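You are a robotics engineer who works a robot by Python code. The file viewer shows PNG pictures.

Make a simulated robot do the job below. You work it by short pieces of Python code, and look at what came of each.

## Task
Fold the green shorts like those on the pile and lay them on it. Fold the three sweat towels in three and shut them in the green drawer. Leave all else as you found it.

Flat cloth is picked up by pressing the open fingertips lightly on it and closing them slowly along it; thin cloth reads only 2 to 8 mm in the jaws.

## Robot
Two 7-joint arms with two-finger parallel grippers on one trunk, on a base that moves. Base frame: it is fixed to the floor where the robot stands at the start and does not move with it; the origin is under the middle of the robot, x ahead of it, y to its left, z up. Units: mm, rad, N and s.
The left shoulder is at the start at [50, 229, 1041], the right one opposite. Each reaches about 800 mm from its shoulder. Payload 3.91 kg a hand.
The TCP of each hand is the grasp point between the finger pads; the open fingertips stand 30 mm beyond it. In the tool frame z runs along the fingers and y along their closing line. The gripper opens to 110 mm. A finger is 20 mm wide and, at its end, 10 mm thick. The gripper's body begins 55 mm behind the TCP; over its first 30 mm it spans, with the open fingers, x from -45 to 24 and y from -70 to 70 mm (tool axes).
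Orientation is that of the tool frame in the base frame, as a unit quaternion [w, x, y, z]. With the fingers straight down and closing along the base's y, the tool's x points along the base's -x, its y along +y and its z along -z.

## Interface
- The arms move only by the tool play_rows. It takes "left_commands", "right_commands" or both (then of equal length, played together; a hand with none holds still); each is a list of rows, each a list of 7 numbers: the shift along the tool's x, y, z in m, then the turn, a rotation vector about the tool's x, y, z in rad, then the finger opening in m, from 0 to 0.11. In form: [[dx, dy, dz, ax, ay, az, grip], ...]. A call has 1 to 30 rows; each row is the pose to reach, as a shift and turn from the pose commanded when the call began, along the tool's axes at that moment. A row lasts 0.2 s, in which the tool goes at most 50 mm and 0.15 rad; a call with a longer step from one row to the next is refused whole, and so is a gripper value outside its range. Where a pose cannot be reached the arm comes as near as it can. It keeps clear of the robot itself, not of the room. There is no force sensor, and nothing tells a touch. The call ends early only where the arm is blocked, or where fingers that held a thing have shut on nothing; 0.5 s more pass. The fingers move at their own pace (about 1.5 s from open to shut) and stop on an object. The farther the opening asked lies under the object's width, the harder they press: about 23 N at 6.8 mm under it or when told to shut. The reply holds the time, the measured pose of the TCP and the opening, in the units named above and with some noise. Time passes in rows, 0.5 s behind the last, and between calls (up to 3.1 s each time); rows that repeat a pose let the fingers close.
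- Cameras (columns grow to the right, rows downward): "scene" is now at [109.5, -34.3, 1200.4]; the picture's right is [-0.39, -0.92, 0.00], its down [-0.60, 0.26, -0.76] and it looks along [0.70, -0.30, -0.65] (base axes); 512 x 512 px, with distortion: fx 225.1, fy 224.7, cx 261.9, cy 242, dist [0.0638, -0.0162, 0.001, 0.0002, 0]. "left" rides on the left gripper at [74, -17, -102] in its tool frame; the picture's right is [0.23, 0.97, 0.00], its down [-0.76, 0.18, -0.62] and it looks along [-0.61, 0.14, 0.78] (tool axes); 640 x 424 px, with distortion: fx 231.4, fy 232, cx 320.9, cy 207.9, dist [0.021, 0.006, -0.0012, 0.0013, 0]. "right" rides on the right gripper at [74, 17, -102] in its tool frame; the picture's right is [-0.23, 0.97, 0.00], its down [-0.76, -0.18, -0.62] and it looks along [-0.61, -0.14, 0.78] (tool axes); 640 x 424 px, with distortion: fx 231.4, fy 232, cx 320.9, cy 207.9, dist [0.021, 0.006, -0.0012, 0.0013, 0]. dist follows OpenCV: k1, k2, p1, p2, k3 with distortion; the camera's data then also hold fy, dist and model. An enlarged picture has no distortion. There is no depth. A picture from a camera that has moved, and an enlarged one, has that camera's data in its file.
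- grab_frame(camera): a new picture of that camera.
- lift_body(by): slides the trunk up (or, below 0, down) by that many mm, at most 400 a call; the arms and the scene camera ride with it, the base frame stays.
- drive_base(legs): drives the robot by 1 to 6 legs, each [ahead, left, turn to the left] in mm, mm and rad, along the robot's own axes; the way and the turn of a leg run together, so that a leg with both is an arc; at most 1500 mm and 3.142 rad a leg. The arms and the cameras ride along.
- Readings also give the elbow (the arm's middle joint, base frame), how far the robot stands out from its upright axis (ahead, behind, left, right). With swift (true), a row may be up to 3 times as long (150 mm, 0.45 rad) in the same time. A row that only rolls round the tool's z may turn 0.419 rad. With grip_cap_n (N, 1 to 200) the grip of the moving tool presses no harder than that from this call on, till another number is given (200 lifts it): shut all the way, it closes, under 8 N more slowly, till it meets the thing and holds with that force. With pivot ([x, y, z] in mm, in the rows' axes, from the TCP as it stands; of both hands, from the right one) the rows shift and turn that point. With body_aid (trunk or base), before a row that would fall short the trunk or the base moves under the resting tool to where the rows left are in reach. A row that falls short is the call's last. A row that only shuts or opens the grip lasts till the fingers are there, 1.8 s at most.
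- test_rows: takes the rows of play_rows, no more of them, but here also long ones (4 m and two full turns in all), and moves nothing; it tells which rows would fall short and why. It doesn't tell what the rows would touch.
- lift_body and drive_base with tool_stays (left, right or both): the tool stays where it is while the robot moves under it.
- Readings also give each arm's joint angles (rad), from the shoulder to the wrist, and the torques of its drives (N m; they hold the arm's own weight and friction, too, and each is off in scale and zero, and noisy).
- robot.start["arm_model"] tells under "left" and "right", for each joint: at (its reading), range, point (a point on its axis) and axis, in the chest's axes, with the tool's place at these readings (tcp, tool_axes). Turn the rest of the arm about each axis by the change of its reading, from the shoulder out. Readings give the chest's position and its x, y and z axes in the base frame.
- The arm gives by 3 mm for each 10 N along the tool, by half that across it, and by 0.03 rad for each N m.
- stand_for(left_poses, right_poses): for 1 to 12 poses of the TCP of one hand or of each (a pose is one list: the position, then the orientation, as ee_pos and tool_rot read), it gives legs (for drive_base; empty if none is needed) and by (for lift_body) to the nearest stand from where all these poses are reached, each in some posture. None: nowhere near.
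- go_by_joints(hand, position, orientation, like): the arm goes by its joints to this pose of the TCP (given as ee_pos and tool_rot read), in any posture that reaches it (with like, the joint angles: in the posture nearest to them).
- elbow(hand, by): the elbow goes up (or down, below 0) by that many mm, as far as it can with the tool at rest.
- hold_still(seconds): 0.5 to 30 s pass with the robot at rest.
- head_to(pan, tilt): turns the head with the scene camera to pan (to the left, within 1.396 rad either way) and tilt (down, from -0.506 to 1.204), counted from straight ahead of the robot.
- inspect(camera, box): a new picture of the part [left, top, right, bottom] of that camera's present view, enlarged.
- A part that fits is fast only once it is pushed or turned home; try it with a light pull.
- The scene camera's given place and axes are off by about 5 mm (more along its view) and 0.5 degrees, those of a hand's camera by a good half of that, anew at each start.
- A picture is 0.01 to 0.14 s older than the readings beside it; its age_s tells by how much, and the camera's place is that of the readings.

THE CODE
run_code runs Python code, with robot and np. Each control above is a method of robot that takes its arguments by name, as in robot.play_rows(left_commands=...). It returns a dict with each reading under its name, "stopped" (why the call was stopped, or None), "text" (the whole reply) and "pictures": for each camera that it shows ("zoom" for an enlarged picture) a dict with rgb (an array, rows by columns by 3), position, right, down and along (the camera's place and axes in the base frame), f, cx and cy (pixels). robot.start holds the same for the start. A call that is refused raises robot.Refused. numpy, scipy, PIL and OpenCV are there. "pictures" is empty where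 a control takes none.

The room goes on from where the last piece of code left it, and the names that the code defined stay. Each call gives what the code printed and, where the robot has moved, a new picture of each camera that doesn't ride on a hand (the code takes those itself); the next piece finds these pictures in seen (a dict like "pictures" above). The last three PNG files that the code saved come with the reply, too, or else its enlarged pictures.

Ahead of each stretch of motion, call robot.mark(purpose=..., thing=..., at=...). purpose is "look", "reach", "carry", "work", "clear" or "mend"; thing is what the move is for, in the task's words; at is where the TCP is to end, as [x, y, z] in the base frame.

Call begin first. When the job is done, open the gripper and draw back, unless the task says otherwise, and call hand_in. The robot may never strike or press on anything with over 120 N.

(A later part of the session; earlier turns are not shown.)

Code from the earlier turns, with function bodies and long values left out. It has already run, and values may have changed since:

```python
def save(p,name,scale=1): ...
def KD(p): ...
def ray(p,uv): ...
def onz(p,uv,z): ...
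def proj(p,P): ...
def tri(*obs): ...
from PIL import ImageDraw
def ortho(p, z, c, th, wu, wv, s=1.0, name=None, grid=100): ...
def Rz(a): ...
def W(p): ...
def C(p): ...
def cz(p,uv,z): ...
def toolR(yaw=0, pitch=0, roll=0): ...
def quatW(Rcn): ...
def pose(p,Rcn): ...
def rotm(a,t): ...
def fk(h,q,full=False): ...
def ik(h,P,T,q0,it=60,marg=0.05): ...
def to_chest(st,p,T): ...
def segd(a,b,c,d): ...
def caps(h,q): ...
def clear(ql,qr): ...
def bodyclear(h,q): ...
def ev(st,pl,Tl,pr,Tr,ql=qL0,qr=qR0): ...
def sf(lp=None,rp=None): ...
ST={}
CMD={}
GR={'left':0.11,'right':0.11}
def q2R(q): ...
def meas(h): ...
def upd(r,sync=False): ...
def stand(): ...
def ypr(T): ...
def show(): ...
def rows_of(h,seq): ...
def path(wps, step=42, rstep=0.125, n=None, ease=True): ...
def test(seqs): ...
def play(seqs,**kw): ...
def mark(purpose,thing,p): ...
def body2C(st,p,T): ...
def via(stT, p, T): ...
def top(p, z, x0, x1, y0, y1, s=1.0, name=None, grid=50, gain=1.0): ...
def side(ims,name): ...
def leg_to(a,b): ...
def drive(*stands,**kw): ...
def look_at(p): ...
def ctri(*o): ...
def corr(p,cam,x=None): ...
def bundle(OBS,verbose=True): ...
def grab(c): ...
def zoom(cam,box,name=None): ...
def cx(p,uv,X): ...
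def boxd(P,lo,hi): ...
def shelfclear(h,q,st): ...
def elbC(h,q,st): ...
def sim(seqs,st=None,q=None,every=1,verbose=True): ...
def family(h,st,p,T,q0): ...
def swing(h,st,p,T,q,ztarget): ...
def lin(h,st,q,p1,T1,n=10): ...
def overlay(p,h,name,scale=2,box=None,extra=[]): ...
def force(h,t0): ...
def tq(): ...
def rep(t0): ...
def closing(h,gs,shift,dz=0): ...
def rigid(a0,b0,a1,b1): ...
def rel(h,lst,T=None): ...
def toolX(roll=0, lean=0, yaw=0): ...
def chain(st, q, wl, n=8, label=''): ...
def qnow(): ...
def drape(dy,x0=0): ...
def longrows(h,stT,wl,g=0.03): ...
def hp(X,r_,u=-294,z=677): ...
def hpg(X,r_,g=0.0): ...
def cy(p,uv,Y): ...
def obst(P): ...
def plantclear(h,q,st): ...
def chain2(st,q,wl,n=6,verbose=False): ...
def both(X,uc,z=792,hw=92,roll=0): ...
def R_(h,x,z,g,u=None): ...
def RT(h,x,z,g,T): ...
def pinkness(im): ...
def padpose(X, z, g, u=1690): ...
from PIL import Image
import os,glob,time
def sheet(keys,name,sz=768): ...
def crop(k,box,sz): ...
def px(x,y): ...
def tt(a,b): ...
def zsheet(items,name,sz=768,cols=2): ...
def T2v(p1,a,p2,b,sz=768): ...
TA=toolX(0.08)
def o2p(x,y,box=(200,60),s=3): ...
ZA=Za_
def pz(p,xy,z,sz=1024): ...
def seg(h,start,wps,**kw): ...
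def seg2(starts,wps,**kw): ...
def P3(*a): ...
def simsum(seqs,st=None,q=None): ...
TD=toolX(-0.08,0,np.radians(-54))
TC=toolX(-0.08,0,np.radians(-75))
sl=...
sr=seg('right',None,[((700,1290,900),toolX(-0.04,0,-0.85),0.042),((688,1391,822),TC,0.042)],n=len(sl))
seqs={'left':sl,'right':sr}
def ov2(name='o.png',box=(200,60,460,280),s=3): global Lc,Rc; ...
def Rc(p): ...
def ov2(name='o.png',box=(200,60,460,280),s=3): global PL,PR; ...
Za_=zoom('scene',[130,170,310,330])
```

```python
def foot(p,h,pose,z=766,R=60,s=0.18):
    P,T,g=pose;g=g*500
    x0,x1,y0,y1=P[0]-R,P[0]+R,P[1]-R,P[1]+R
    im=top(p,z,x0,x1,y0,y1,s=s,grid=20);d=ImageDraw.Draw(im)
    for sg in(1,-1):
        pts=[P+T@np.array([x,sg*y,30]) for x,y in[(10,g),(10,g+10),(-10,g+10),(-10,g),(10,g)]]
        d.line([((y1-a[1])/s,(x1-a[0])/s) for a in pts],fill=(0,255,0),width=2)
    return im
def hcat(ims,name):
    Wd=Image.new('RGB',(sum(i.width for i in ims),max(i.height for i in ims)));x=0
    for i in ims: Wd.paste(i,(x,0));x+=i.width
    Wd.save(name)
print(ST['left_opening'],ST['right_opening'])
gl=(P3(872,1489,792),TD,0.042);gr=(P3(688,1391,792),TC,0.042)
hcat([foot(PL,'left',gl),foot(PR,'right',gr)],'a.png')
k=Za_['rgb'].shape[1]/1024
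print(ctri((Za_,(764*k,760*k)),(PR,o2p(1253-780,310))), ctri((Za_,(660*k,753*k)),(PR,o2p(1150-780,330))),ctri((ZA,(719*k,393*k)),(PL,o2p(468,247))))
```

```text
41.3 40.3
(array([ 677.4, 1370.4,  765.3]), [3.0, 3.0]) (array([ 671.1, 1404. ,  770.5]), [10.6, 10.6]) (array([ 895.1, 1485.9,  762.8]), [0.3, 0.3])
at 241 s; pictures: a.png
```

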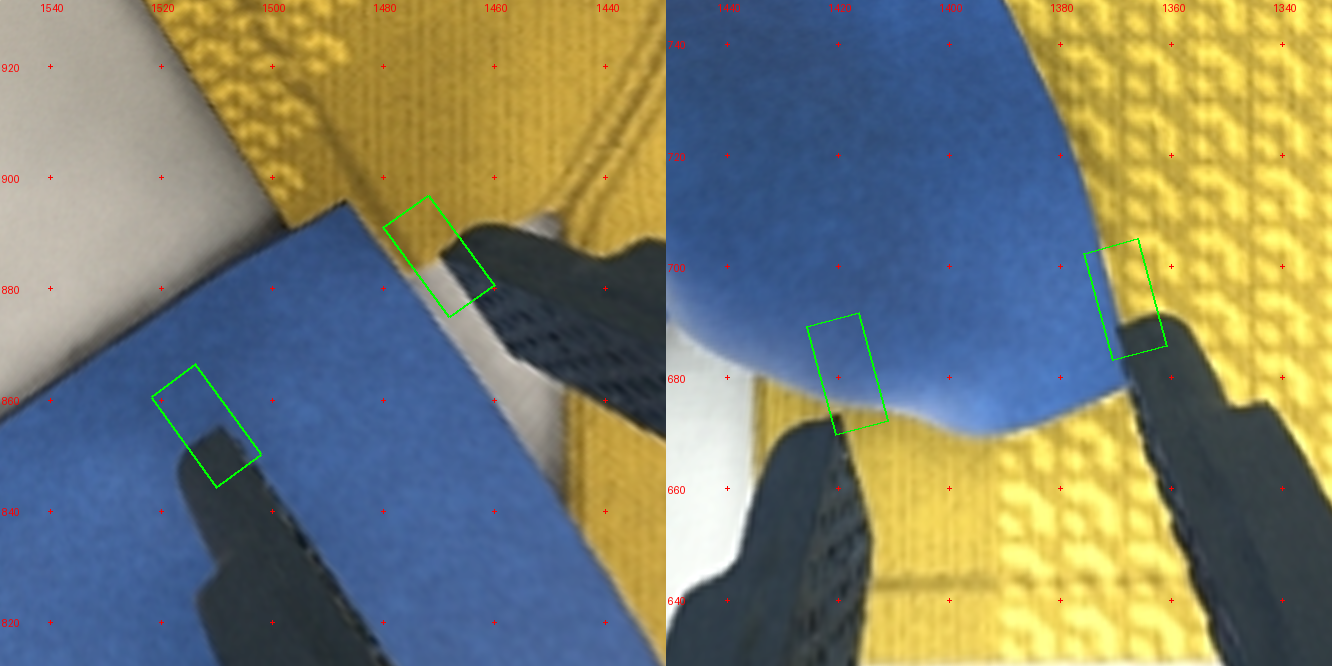

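```python
t0=tq()
gl=P3(874,1487.5,792);gr=P3(692,1386.5,792)
seqs={'left':[(gl+[0,0,d],TD,0.042) for d in(14,5,1,0)],'right':[(gr+[0,0,d],TC,0.042) for d in(16,5,1,0)]}
r=play(seqs);rep(t0);ov2()
```

```text
left cmd [ 874.  1487.5  792. ] err [-0.8 -1.2  2. ] ypr [-2.512, -0.001, -0.079] F [-0.3 -0.5  6.4] open 41.4 [14.59, 0.32, 0.72, -2.22, -0.21, -0.19, -0.11]
right cmd [ 692.  1386.5  792. ] err [-0.5 -0.6  0.2] ypr [-2.878, -0.003, -0.084] F [0.8 0.3 0.4] open 40.3 [18.32, 1.13, 7.42, -1.3, -0.07, -0.15, 0.08]
at 242 s; pictures: scene, o.png
```

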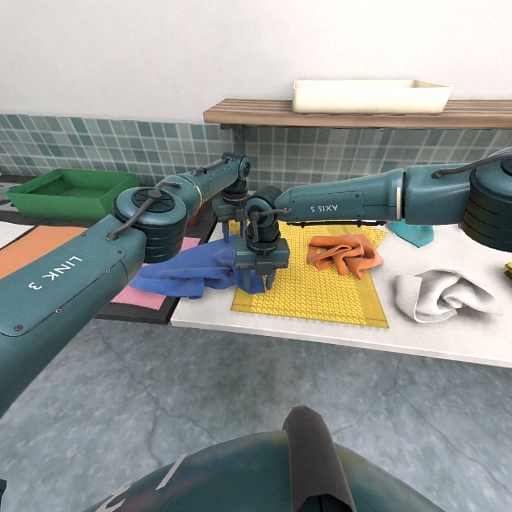

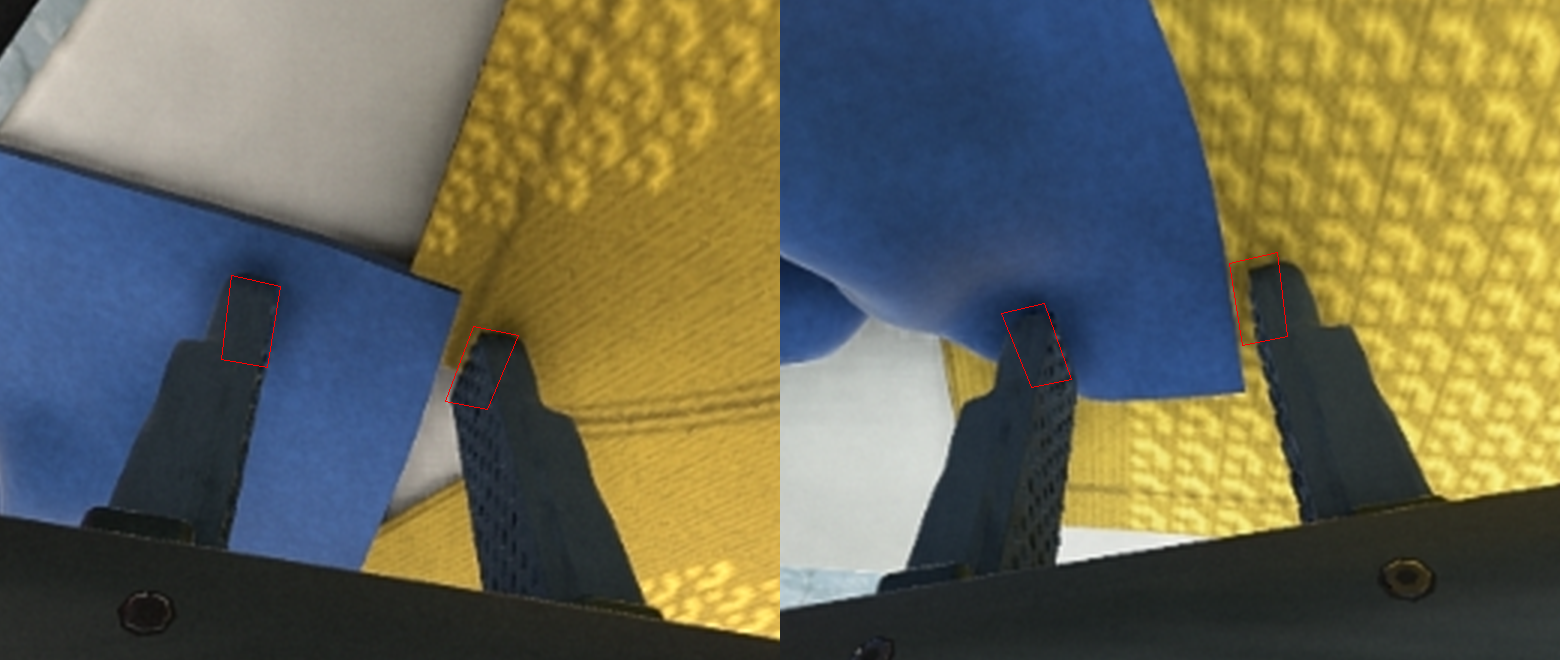

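```python
t0=tq()
gs=[0.042,0.036,0.031,0.026,0.021,0.015,0.008,0.0,0.0]
seqs={'left':[(gl+[0,0,-0.5],TD,g) for g in gs],'right':[(gr+[0,0,-3.5],TC,g) for g in gs]}
r=play(seqs);rep(t0);ov2()
```

```text
left cmd [ 874.  1487.5  791.5] err [-1.4 -0.1  3. ] ypr [-2.51, -0.005, -0.078] F [0.  1.3 0.5] open 8.6 [14.41, -0.32, 0.76, -1.32, 0.02, 0.0, -0.09]
right cmd [ 692.  1386.5  788.5] err [-0.8 -0.5  1.9] ypr [-2.878, -0.003, -0.078] F [-0.1 -0.5  3.7] open 7.7 [16.91, 0.5, 6.33, -1.17, -0.01, 0.05, 0.06]
at 251 s; pictures: scene, o.png
```

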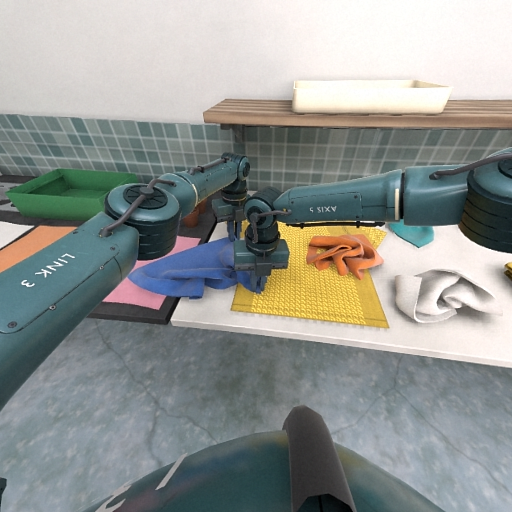

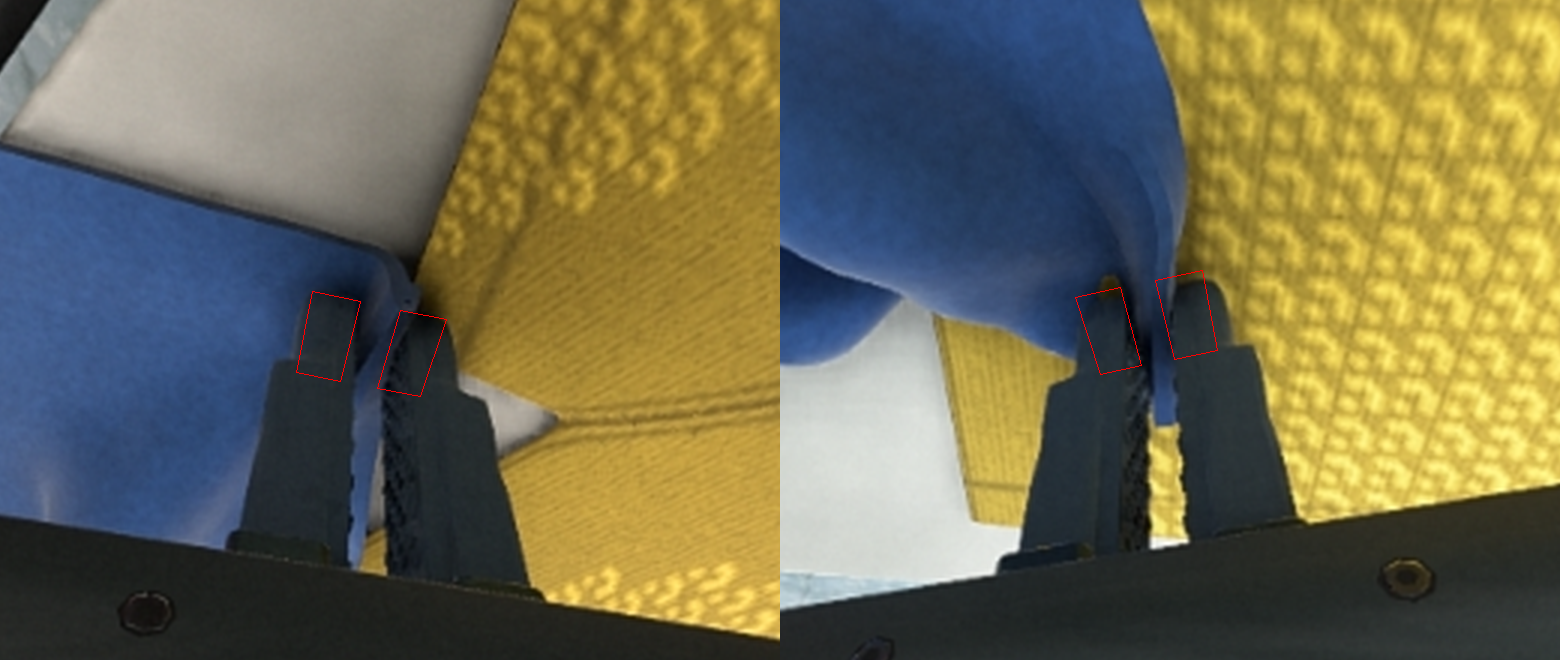

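```python
def pair(c,a,sp,roll=0,yl=0,yr=0,g=0):
    e=P3(np.cos(a),np.sin(a),0)*sp/2
    return ((P3(*c)+e,toolX(roll,0,a-np.pi/2+yl),g),(P3(*c)-e,toolX(roll,0,a-np.pi/2+yr),g))
def pairs(L): return {'left':[x[0] for x in L],'right':[x[1] for x in L]}
d2=np.radians
wp=pairs([pair((782,1438,825),d2(30),207,-0.05,d2(5),d2(-13)),pair((760,1460,920),d2(48),208,0.05,0,d2(-6)),pair((690,1470,1030),d2(72),210,0.15),pair((615,1420,1065),d2(88),211,0.1),pair((548,1325,1030),d2(90),212,0)])
seqs=path(wp,step=36)
print(len(seqs['left'])); test(seqs); q=simsum(seqs)
```

```text
18
every row is in reach
{'err': 0, 'arms': 31, 'shL': 53, 'shR': 192, 'bL': 107, 'bR': 103} qL [2.4, 0.63, -1.81, 2.04, 2.28, -1.54, -0.26] qR [2.14, 0.62, -1.52, 2.02, -0.98, 1.7, -0.11] elb [ 455.9 1717.2 1215.8] [ 497.8  926.9 1169.6]
at 251 s; pictures: scene
```

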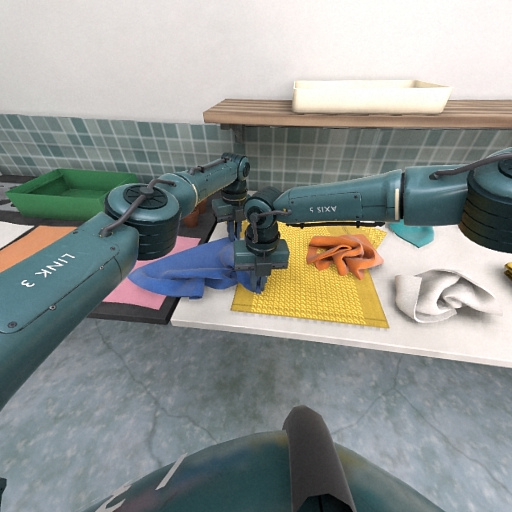

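```python
mark('carry','blue sweat towel, lift it open',(548,1431,1030))
r=play({h:s[:11] for h,s in seqs.items()}); print(ST['left_opening'],ST['right_opening'])
if min(ST['left_opening'],ST['right_opening'])>1.5 and not r['stopped']:
    r=play({h:s[11:] for h,s in seqs.items()}); print(ST['left_opening'],ST['right_opening'])
PL=grab('left');PR=grab('right');hcat([Image.fromarray(PL['rgb']),Image.fromarray(PR['rgb'])],'o.png')
S41=grab('scene');Image.fromarray(S41['rgb']).resize((1024,1024),Image.LANCZOS).save('s.png')
```

```text
6.6 4.3
6.6 4.3
at 256 s; pictures: scene, o.png, s.png
```

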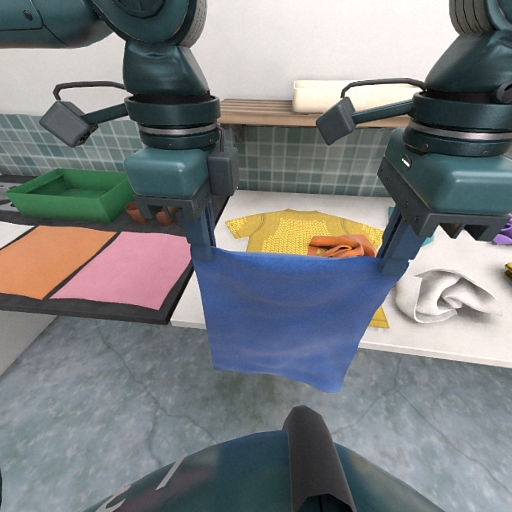

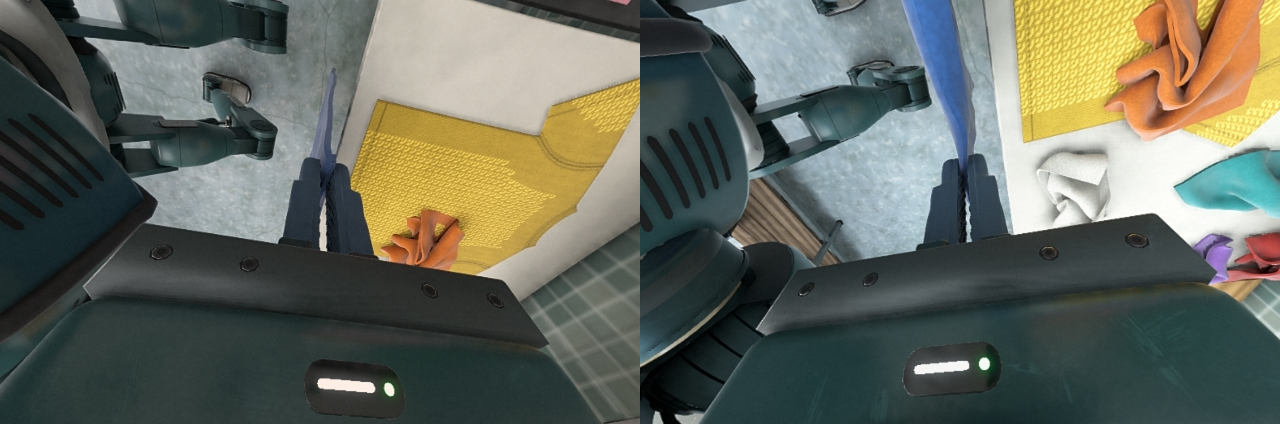

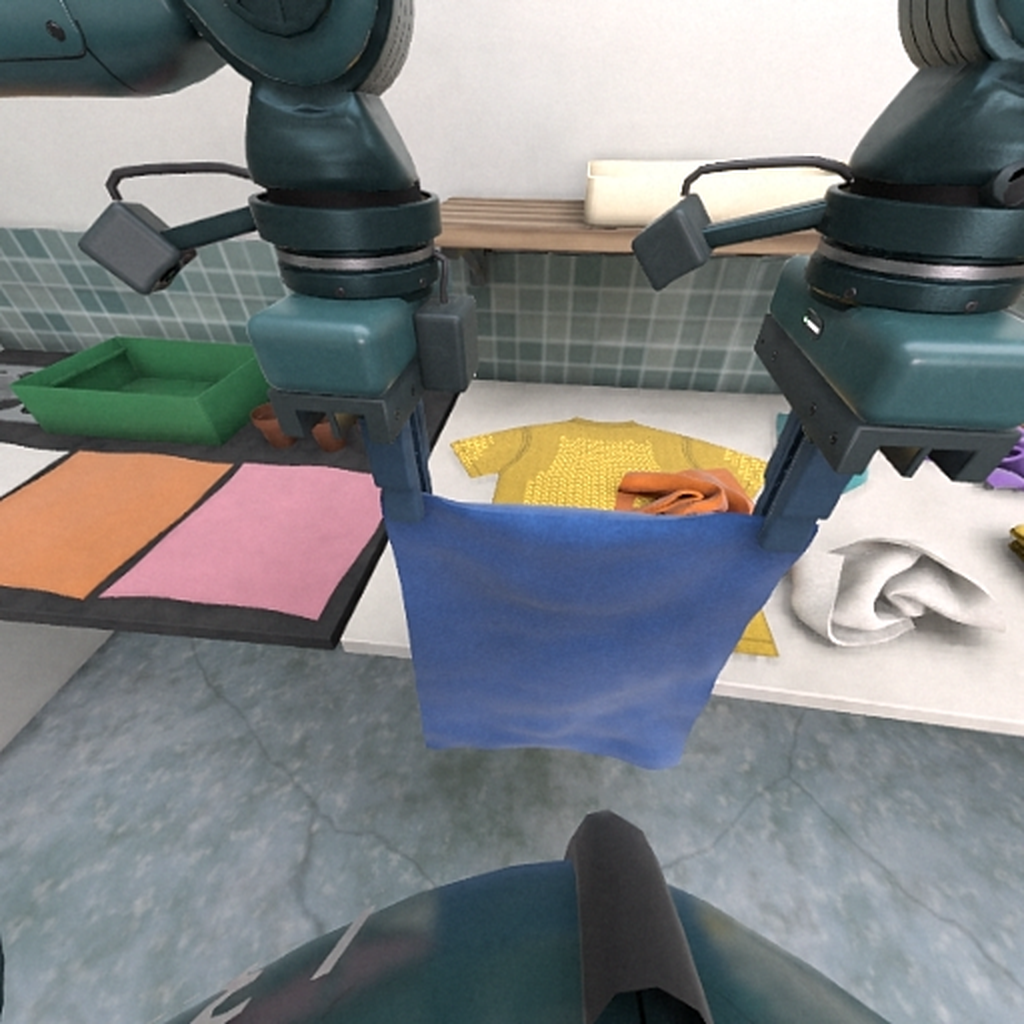

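```python
def px_(p,xy,X,sz=1024):
    k=p['rgb'].shape[1]/sz; return cx(p,((xy[0]+.5)*k-.5,(xy[1]+.5)*k-.5),X)
print([np.round(px_(S41,a_,548)) for a_ in [(385,497),(818,521),(427,748),(680,765),(600,510)]])
Zh=zoom('scene',[185,235,420,400]); side_=Image.fromarray(Zh['rgb']).resize((900,900),Image.LANCZOS); side_.save('a.png')
print(ctri((S41,(213.5,374)),(PL,(333,68))))
ZO=zsheet([('right',[440,0,640,170]),('right',[370,130,500,240]),('left',[370,190,480,290]),('scene',[390,240,512,350])],'b.png')
mark('carry','blue sweat towel to the wooden counter',(558,366,1030))
r=drive((237,260,0.0))
print(stand(),meas('left')[0],meas('right')[0],ST['left_opening'],ST['right_opening'])
S42=grab('scene');Image.fromarray(S42['rgb']).resize((1024,1024),Image.LANCZOS).save('s.png')
```

```text
[array([ 548., 1452., 1002.]), array([ 548., 1200., 1012.]), array([ 548., 1475.,  626.]), array([ 548., 1206.,  676.]), array([ 548., 1318., 1007.])]
(array([ 552.4, 1459.4,  648.7]), [16.1, 16.1])
(np.float64(250.00371664901903), np.float64(254.27007622147948), np.float64(0.02575188833113118), np.float64(1026.1)) [ 568.1  373.  1030.2] [ 572.9  160.4 1029.7] 6.6 4.3
at 270 s; pictures: scene, a.png, b.png, s.png
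```

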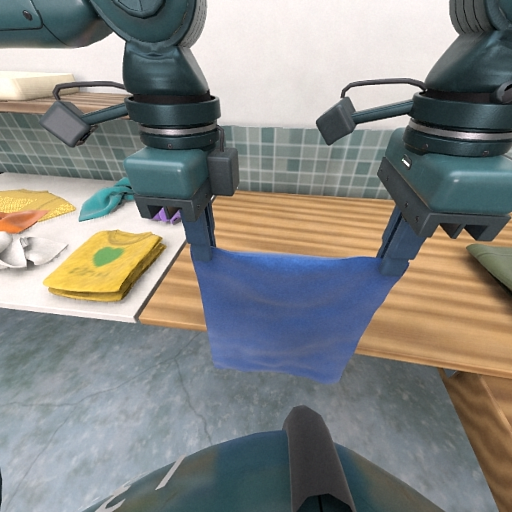

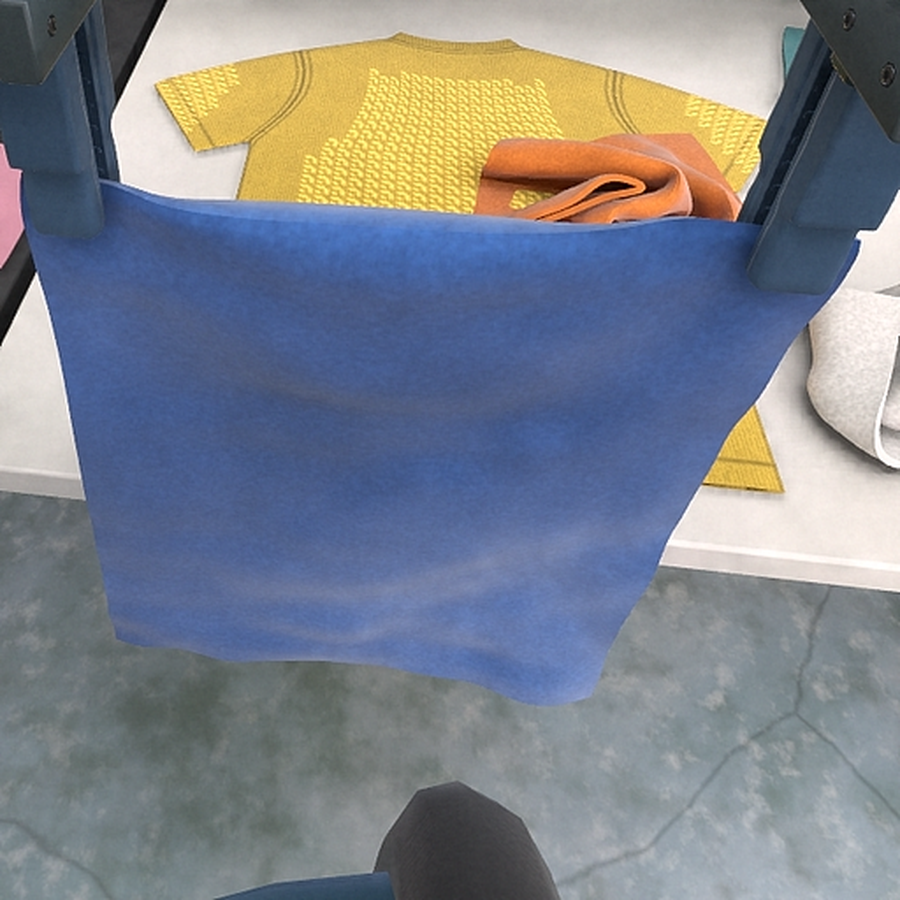

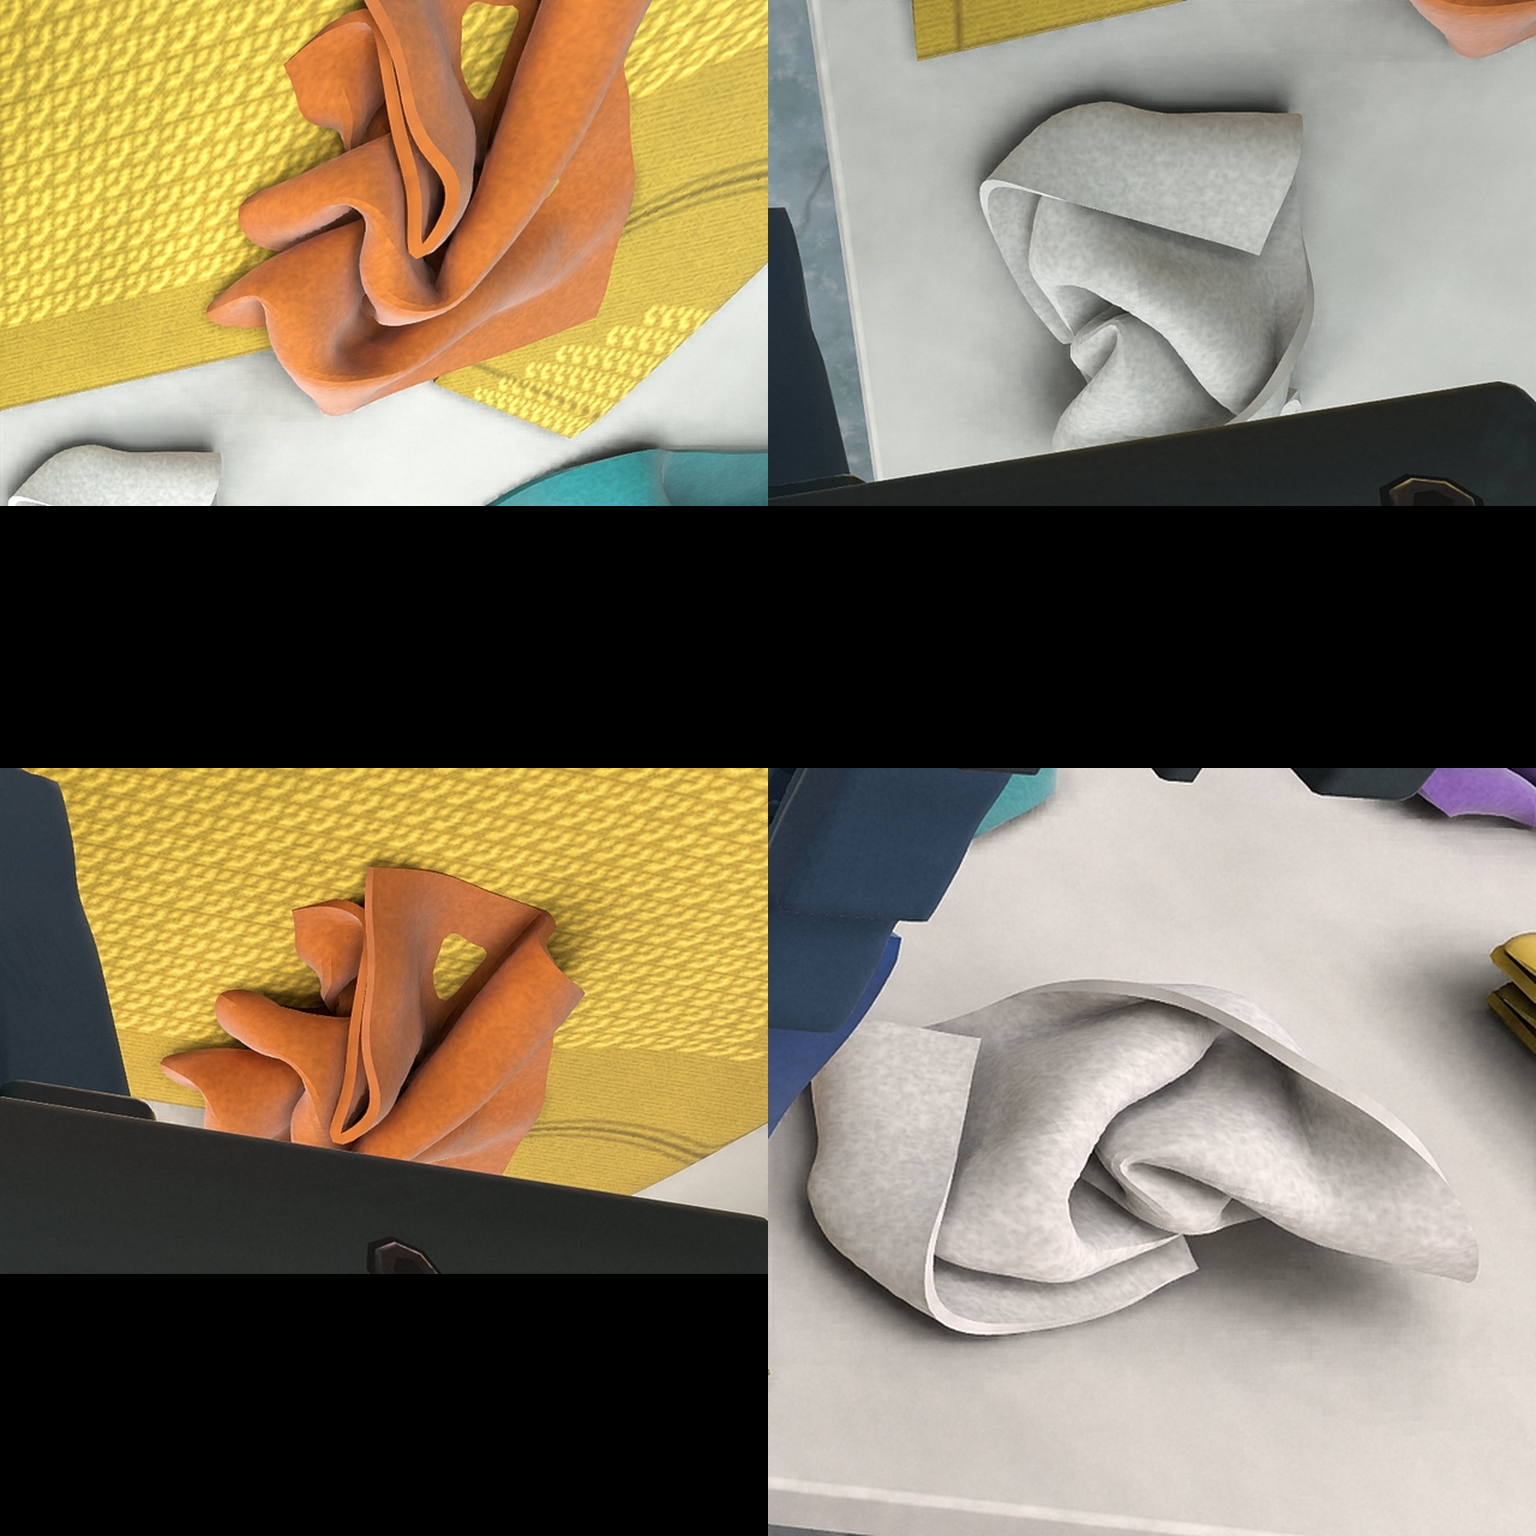

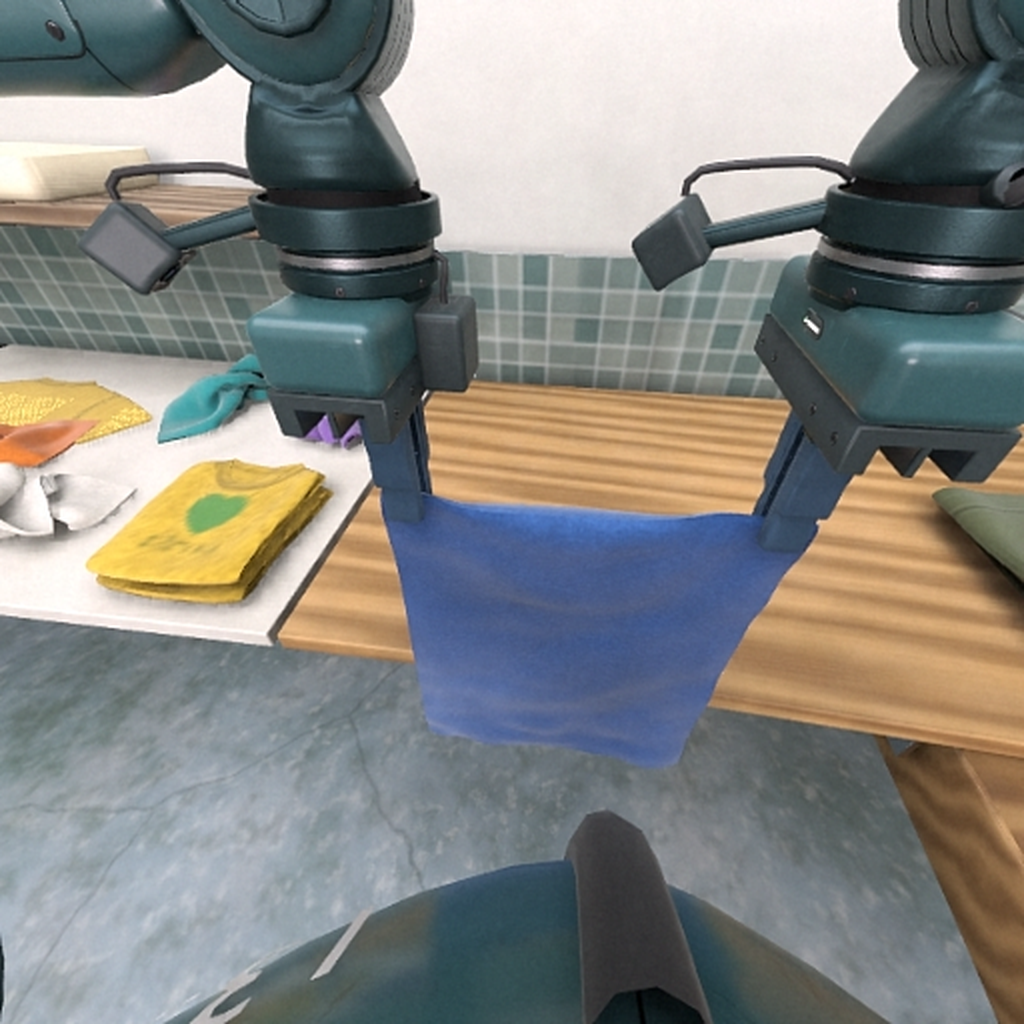

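```python
def tp(X,z,roll,uc,sp,g=0,dl=(0,0,0),dr=(0,0,0)):
    # fingertip centre at X,z for both hands
    T=toolX(roll);c=P3(X,uc,z)-30*T[:,2]
    return ((c+[0,sp/2,0]+P3(*dl),T,g),(c-[0,sp/2,0]+P3(*dr),T,g))
UC=262;SP=213
wp=pairs([tp(645,985,0.08,265,SP),tp(760,925,0.25,UC,SP),tp(880,845,0.48,UC,SP),tp(962,788,0.6,UC,SP)])
seqs=path(wp,step=32)
print(len(seqs['left'])); test(seqs); q=simsum(seqs)
```

```text
16
every row is in reach
{'err': 0, 'arms': 53, 'shL': 206, 'shR': 357, 'bL': 122, 'bR': 117} qL [1.66, 0.2, -1.98, 0.97, 1.39, -0.87, -0.66] qR [1.61, 0.28, -1.86, 1.03, -1.89, 0.95, -0.6] elb [ 599.8  536.5 1044.3] [ 610.9  -31.9 1031. ]
at 270 s; pictures: scene
```

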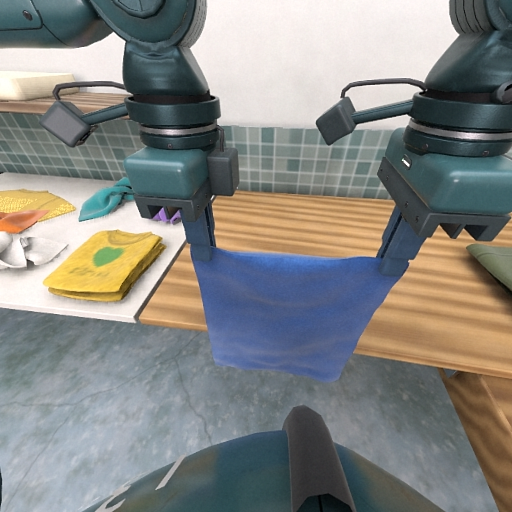

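```python
mark('work','blue sweat towel, lay it flat',wp['left'][-1][0])
r=play(seqs); print(ST['left_opening'],ST['right_opening'])
S43=grab('scene');PL=grab('left');PR=grab('right')
hcat([top(S43,764,560,1020,80,440,s=0.6),top(PL,764,560,1020,80,440,s=0.6)],'a.png')
hcat([Image.fromarray(PL['rgb']),Image.fromarray(PR['rgb'])],'o.png')
```

```text
4.3 4.3
at 274 s; pictures: scene, a.png, o.png
```

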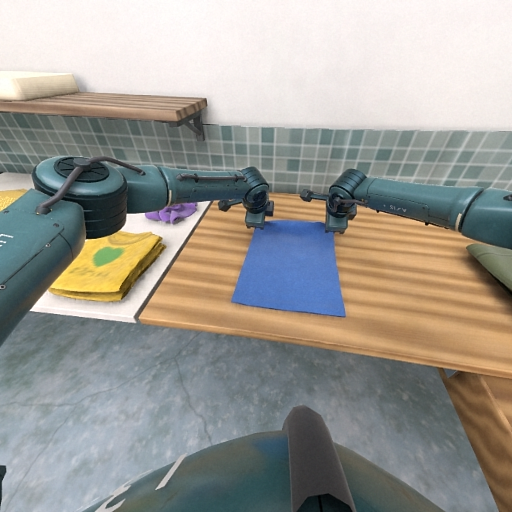

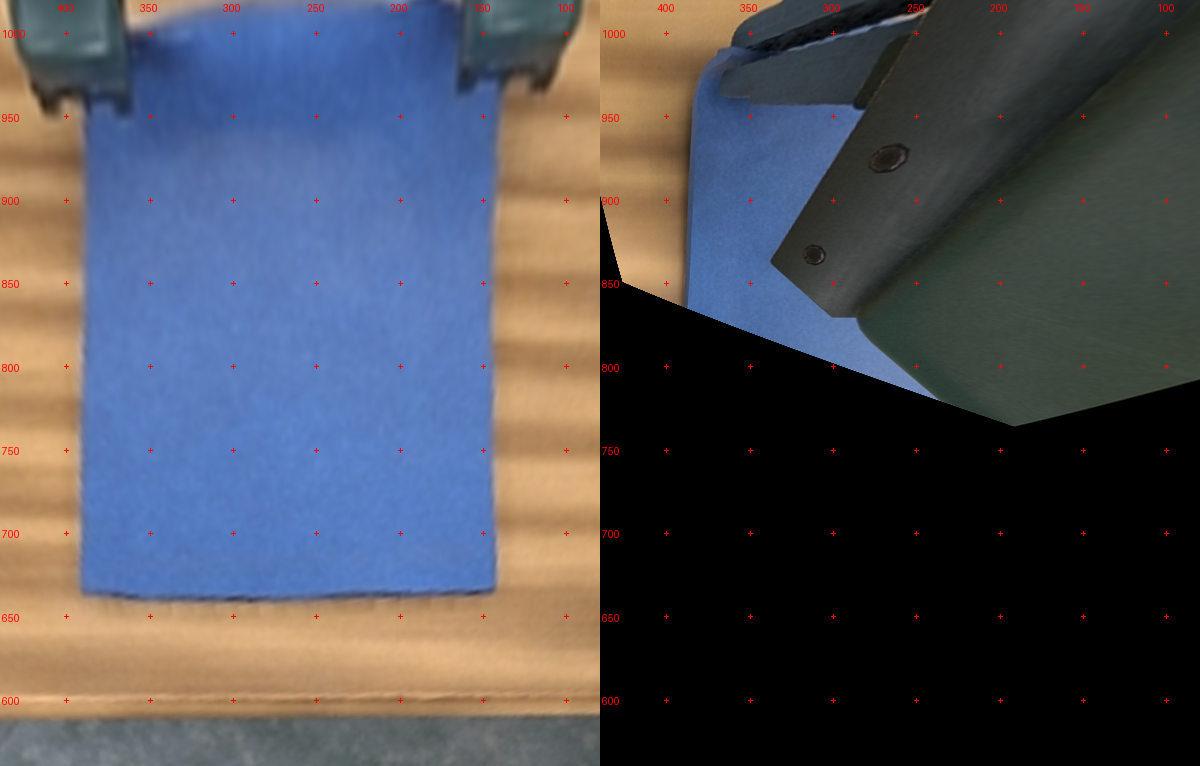

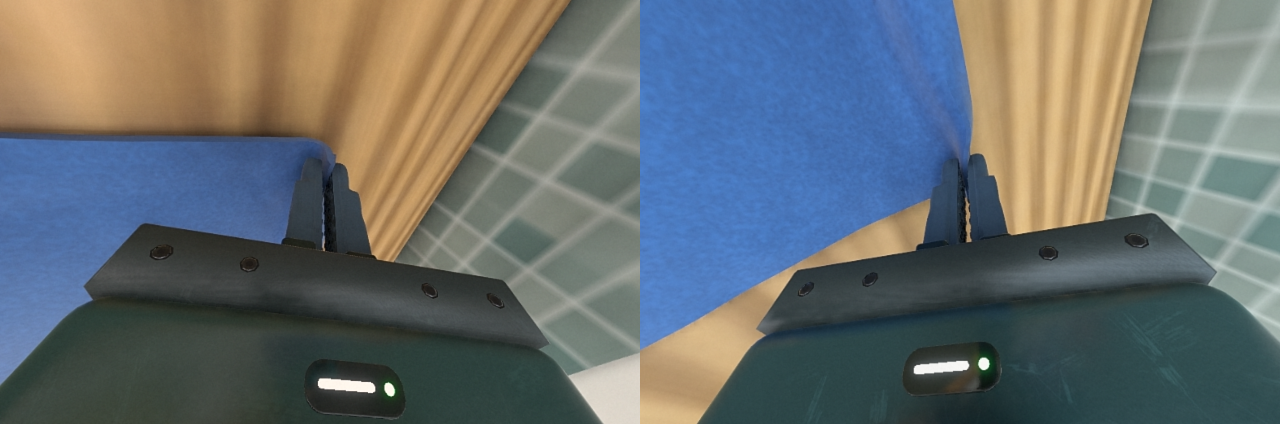

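```python
UC=265
wp=pairs([tp(945,820,0.6,UC-1,SP),tp(912,842,0.62,UC,SP),tp(872,846,0.65,UC,SP),tp(832,830,0.68,UC,SP),tp(803,803,0.7,UC,SP),tp(792,783,0.7,UC,SP)])
seqs=path(wp,step=24)
print(len(seqs['left'])); ok='every row' in test(seqs)['text']; q=simsum(seqs)
if ok:
    mark('work','blue sweat towel, fold the far third in',wp['left'][-1][0])
    r=play(seqs); print(ST['left_opening'],ST['right_opening'])
    S44=grab('scene');PL=grab('left');PR=grab('right')
    hcat([top(S44,764,560,1020,80,440,s=0.6),top(PL,768,660,920,280,440,s=0.35)],'a.png')
    hcat([Image.fromarray(PL['rgb']),Image.fromarray(PR['rgb'])],'o.png')
```

```text
11
every row is in reach
{'err': 0, 'arms': 53, 'shL': 197, 'shR': 351, 'bL': 219, 'bR': 214} qL [1.82, 0.51, -2.12, 1.93, 0.85, -1.06, 0.14] qR [1.69, 0.56, -1.96, 1.95, -2.34, 1.2, 0.09] elb [ 563.9  626.5 1085.4] [ 580.6 -116.4 1051.4]
4.3 4.3
at 277 s; pictures: scene, a.png, o.png
```

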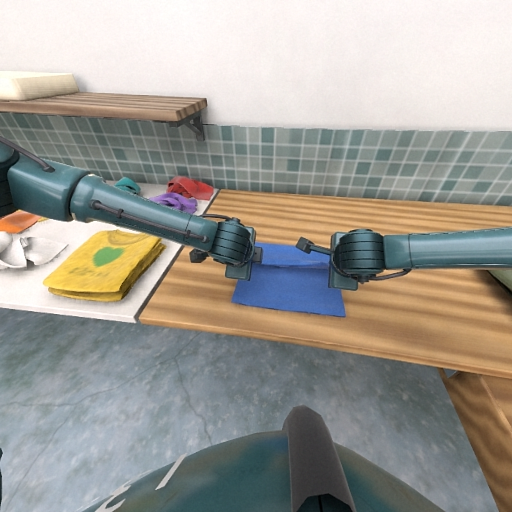

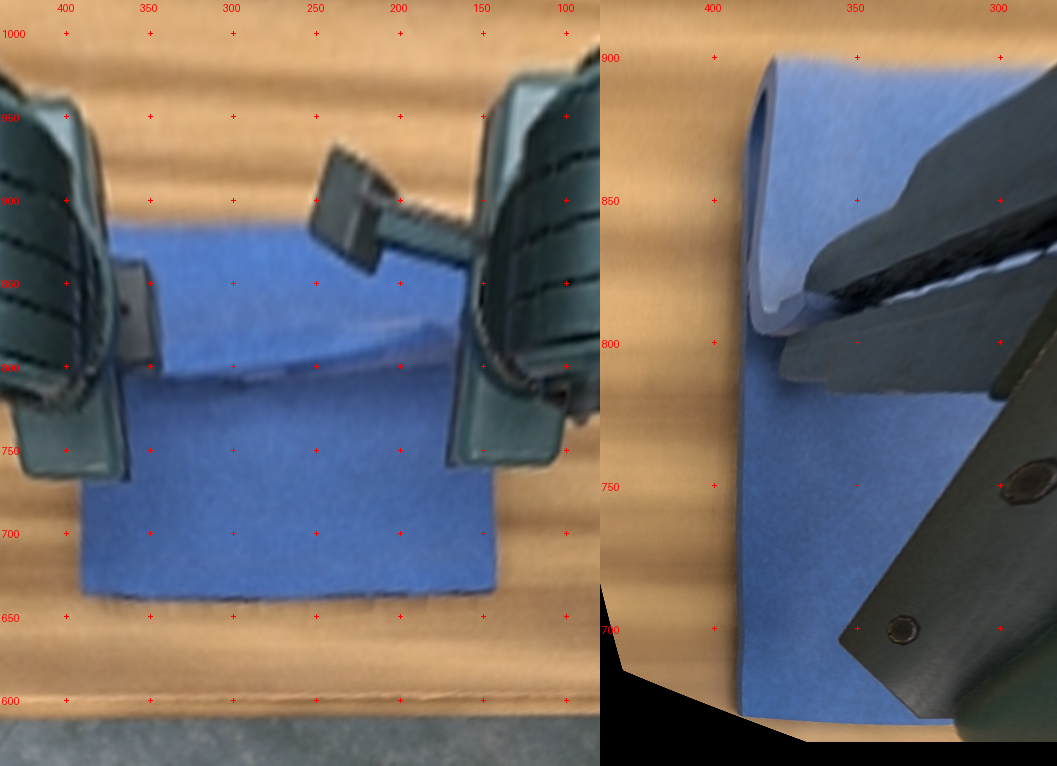

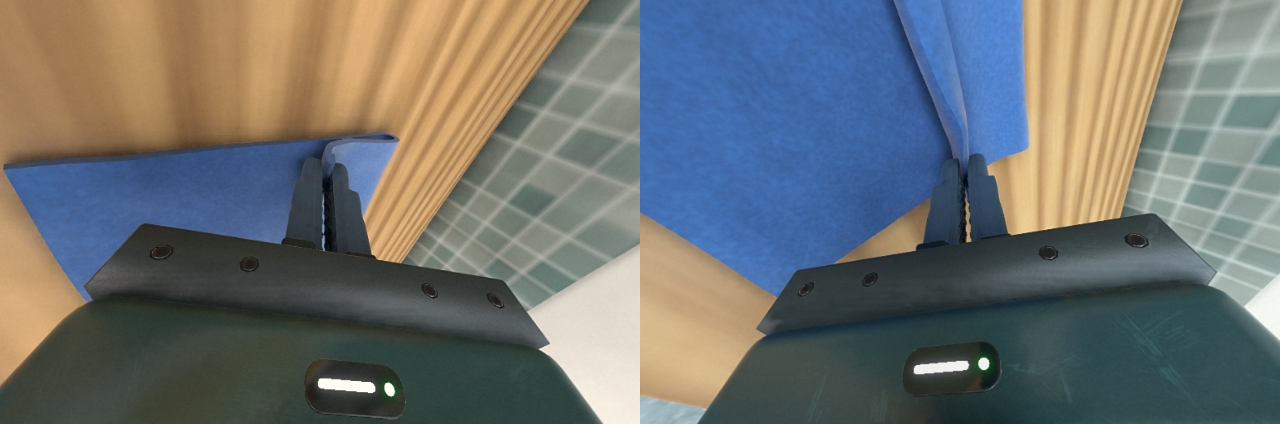

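```python
def release_rows(h,g=0.018,back=(8,22)):
    p,T=CMD[h]
    return [(p,T,g)]+[(p-T[:,2]*b+[0,0,b*0.3],T,g+0.003) for b in back]
TA=toolX(0.08)
st_={h:release_rows(h) for h in('left','right')}
wp={'left':[((722,374,850),toolX(0.42),0.036),((680,377,818),TA,0.042)],'right':[((722,157,850),toolX(0.42),0.036),((680,156,818),TA,0.042)]}
s2=seg2({h:s[-1] for h,s in st_.items()},wp)
seqs={h:st_[h]+s2[h] for h in st_}
ok='every row' in test(seqs)['text']; q=simsum(seqs)
if ok:
    mark('reach','blue sweat towel, near corners',(680,377,792))
    r=play(seqs)
    S45=grab('scene');ov2()
    gl=(P3(680,377,792),TA,0.042);gr=(P3(680,156,792),TA,0.042)
    hcat([top(S45,764,560,1020,80,440,s=0.7),foot(PL,'left',gl,764),foot(PR,'right',gr,764)],'a.png')
```

```text
every row is in reach
{'err': 0, 'arms': 53, 'shL': 300, 'shR': 433, 'bL': 205, 'bR': 200} qL [1.89, 0.55, -2.02, 1.91, 1.67, -1.21, -0.31] qR [1.75, 0.59, -1.84, 1.92, -1.57, 1.34, -0.23] elb [ 552.3  638.7 1103.9] [ 574.3 -124.4 1067.5]
at 280 s; pictures: scene, o.png, a.png
```

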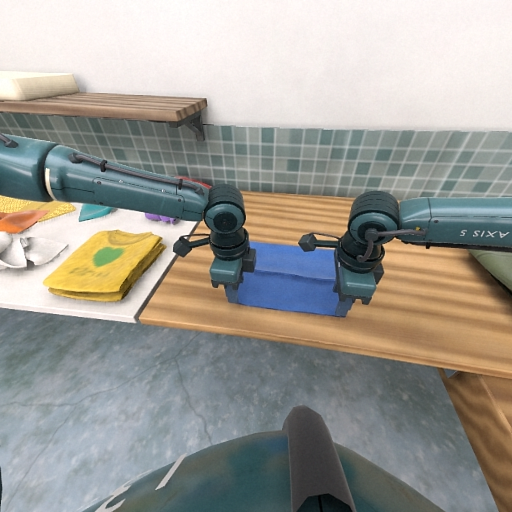

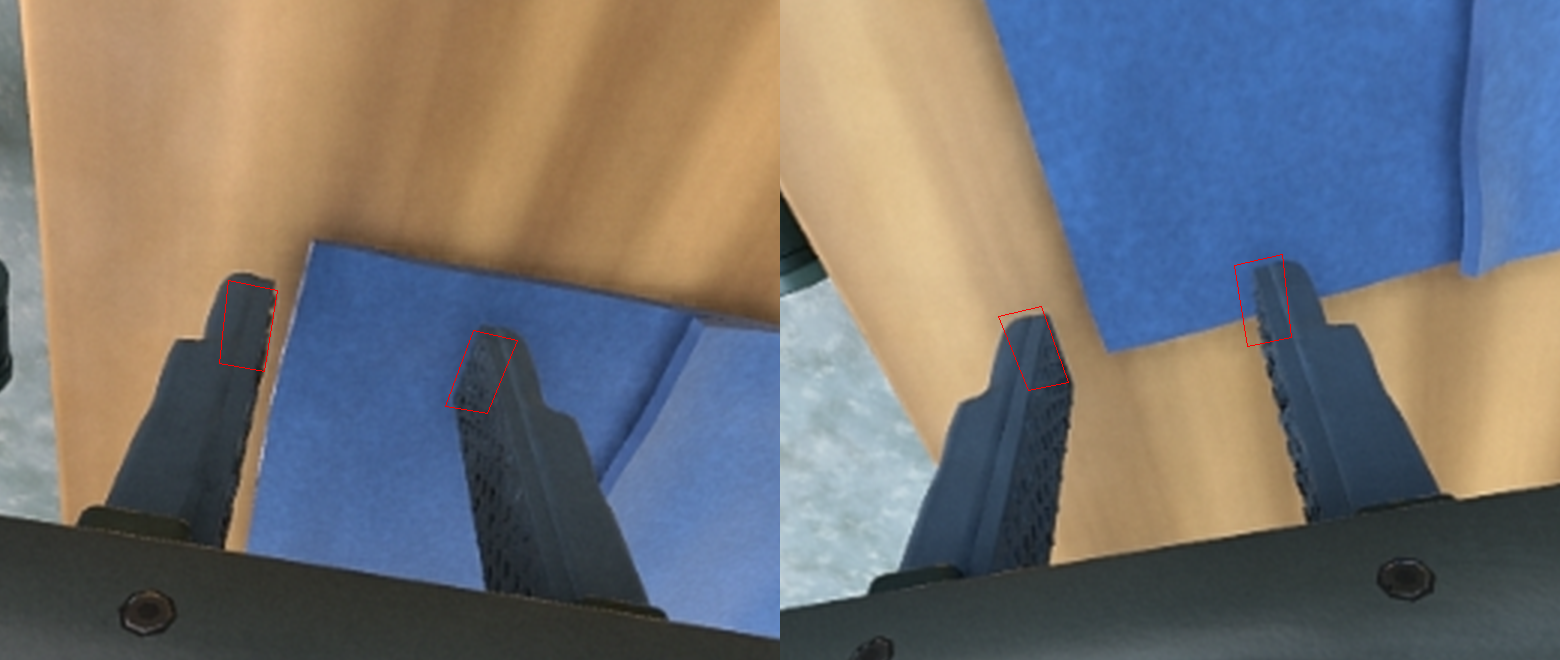

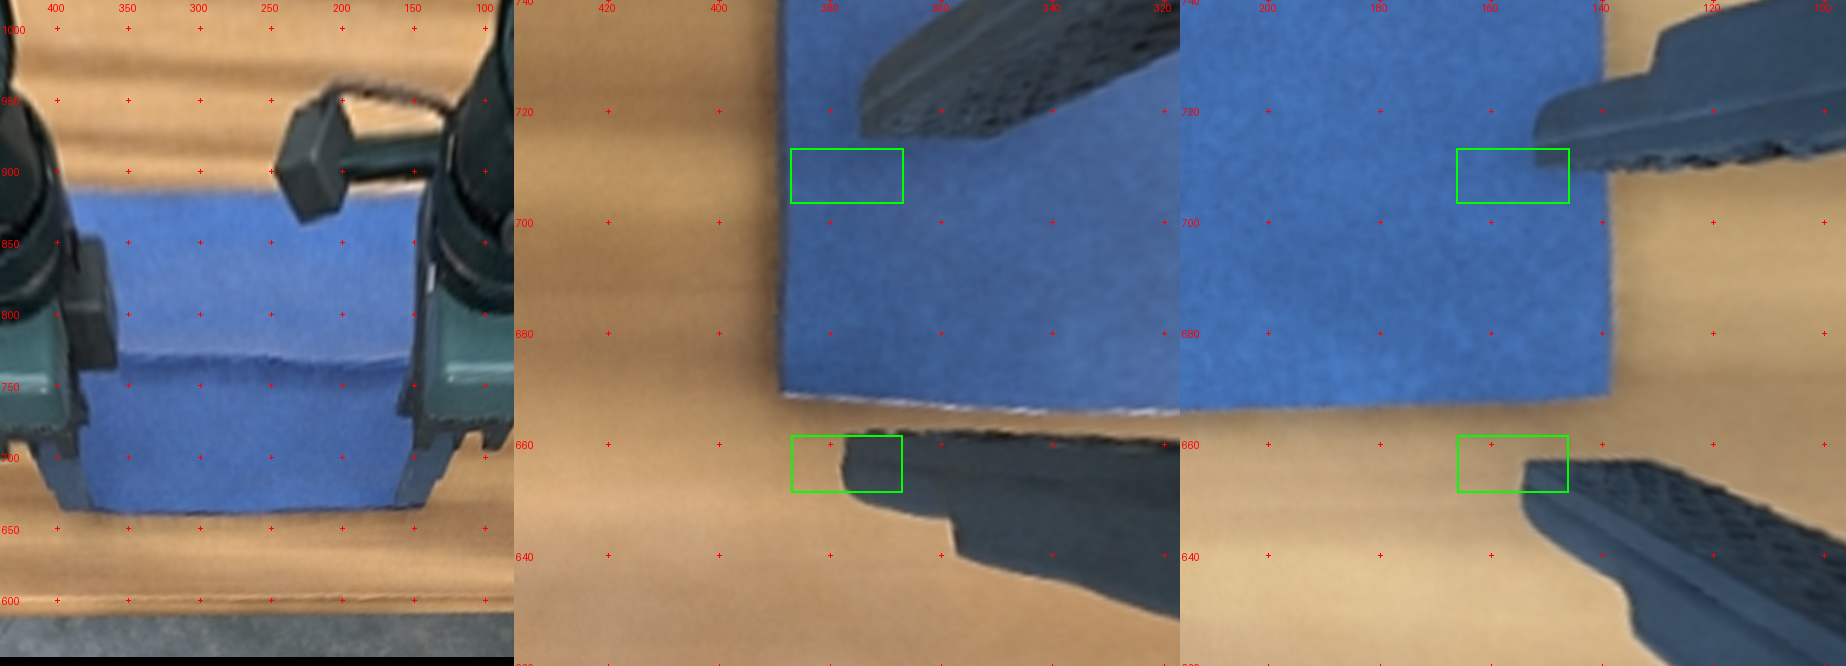

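```python
def pinch(goals,g0=0.042,down=(14,4,0),gs=(0.037,0.031,0.025,0.019,0.012,0.004,0.0,0.0),drift=0.6):
    # goals: hand -> (TCP, T, drift direction)
    out={}
    for h,(p,T,dv) in goals.items():
        p=P3(*p);dv=P3(*dv)
        out[h]=[(p+[0,0,d],T,g0) for d in down]+[(p+dv*drift*(i+1),T,g) for i,g in enumerate(gs)]
    return out
t0=tq()
seqs=pinch({'left':((681,375,791.5),TA,(1,0,0)),'right':((681,154,788.5),TA,(1,0,0))})
r=play(seqs);rep(t0);ov2()
```

```text
left cmd [685.8 375.  791.5] err [-1.1 -0.5  2.6] ypr [-1.567, 0.005, 0.08] F [-2.6  0.2  5.2] open 6.7 [10.43, -0.05, 4.57, -0.97, -0.21, 0.12, -0.05]
right cmd [685.8 154.  788.5] err [-1.6  0.1  2.1] ypr [-1.569, -0.002, 0.077] F [0.7 1.8 2.5] open 6.2 [14.98, -0.05, 6.89, -0.66, -0.29, -0.01, 0.03]
at 293 s; pictures: scene, o.png
```

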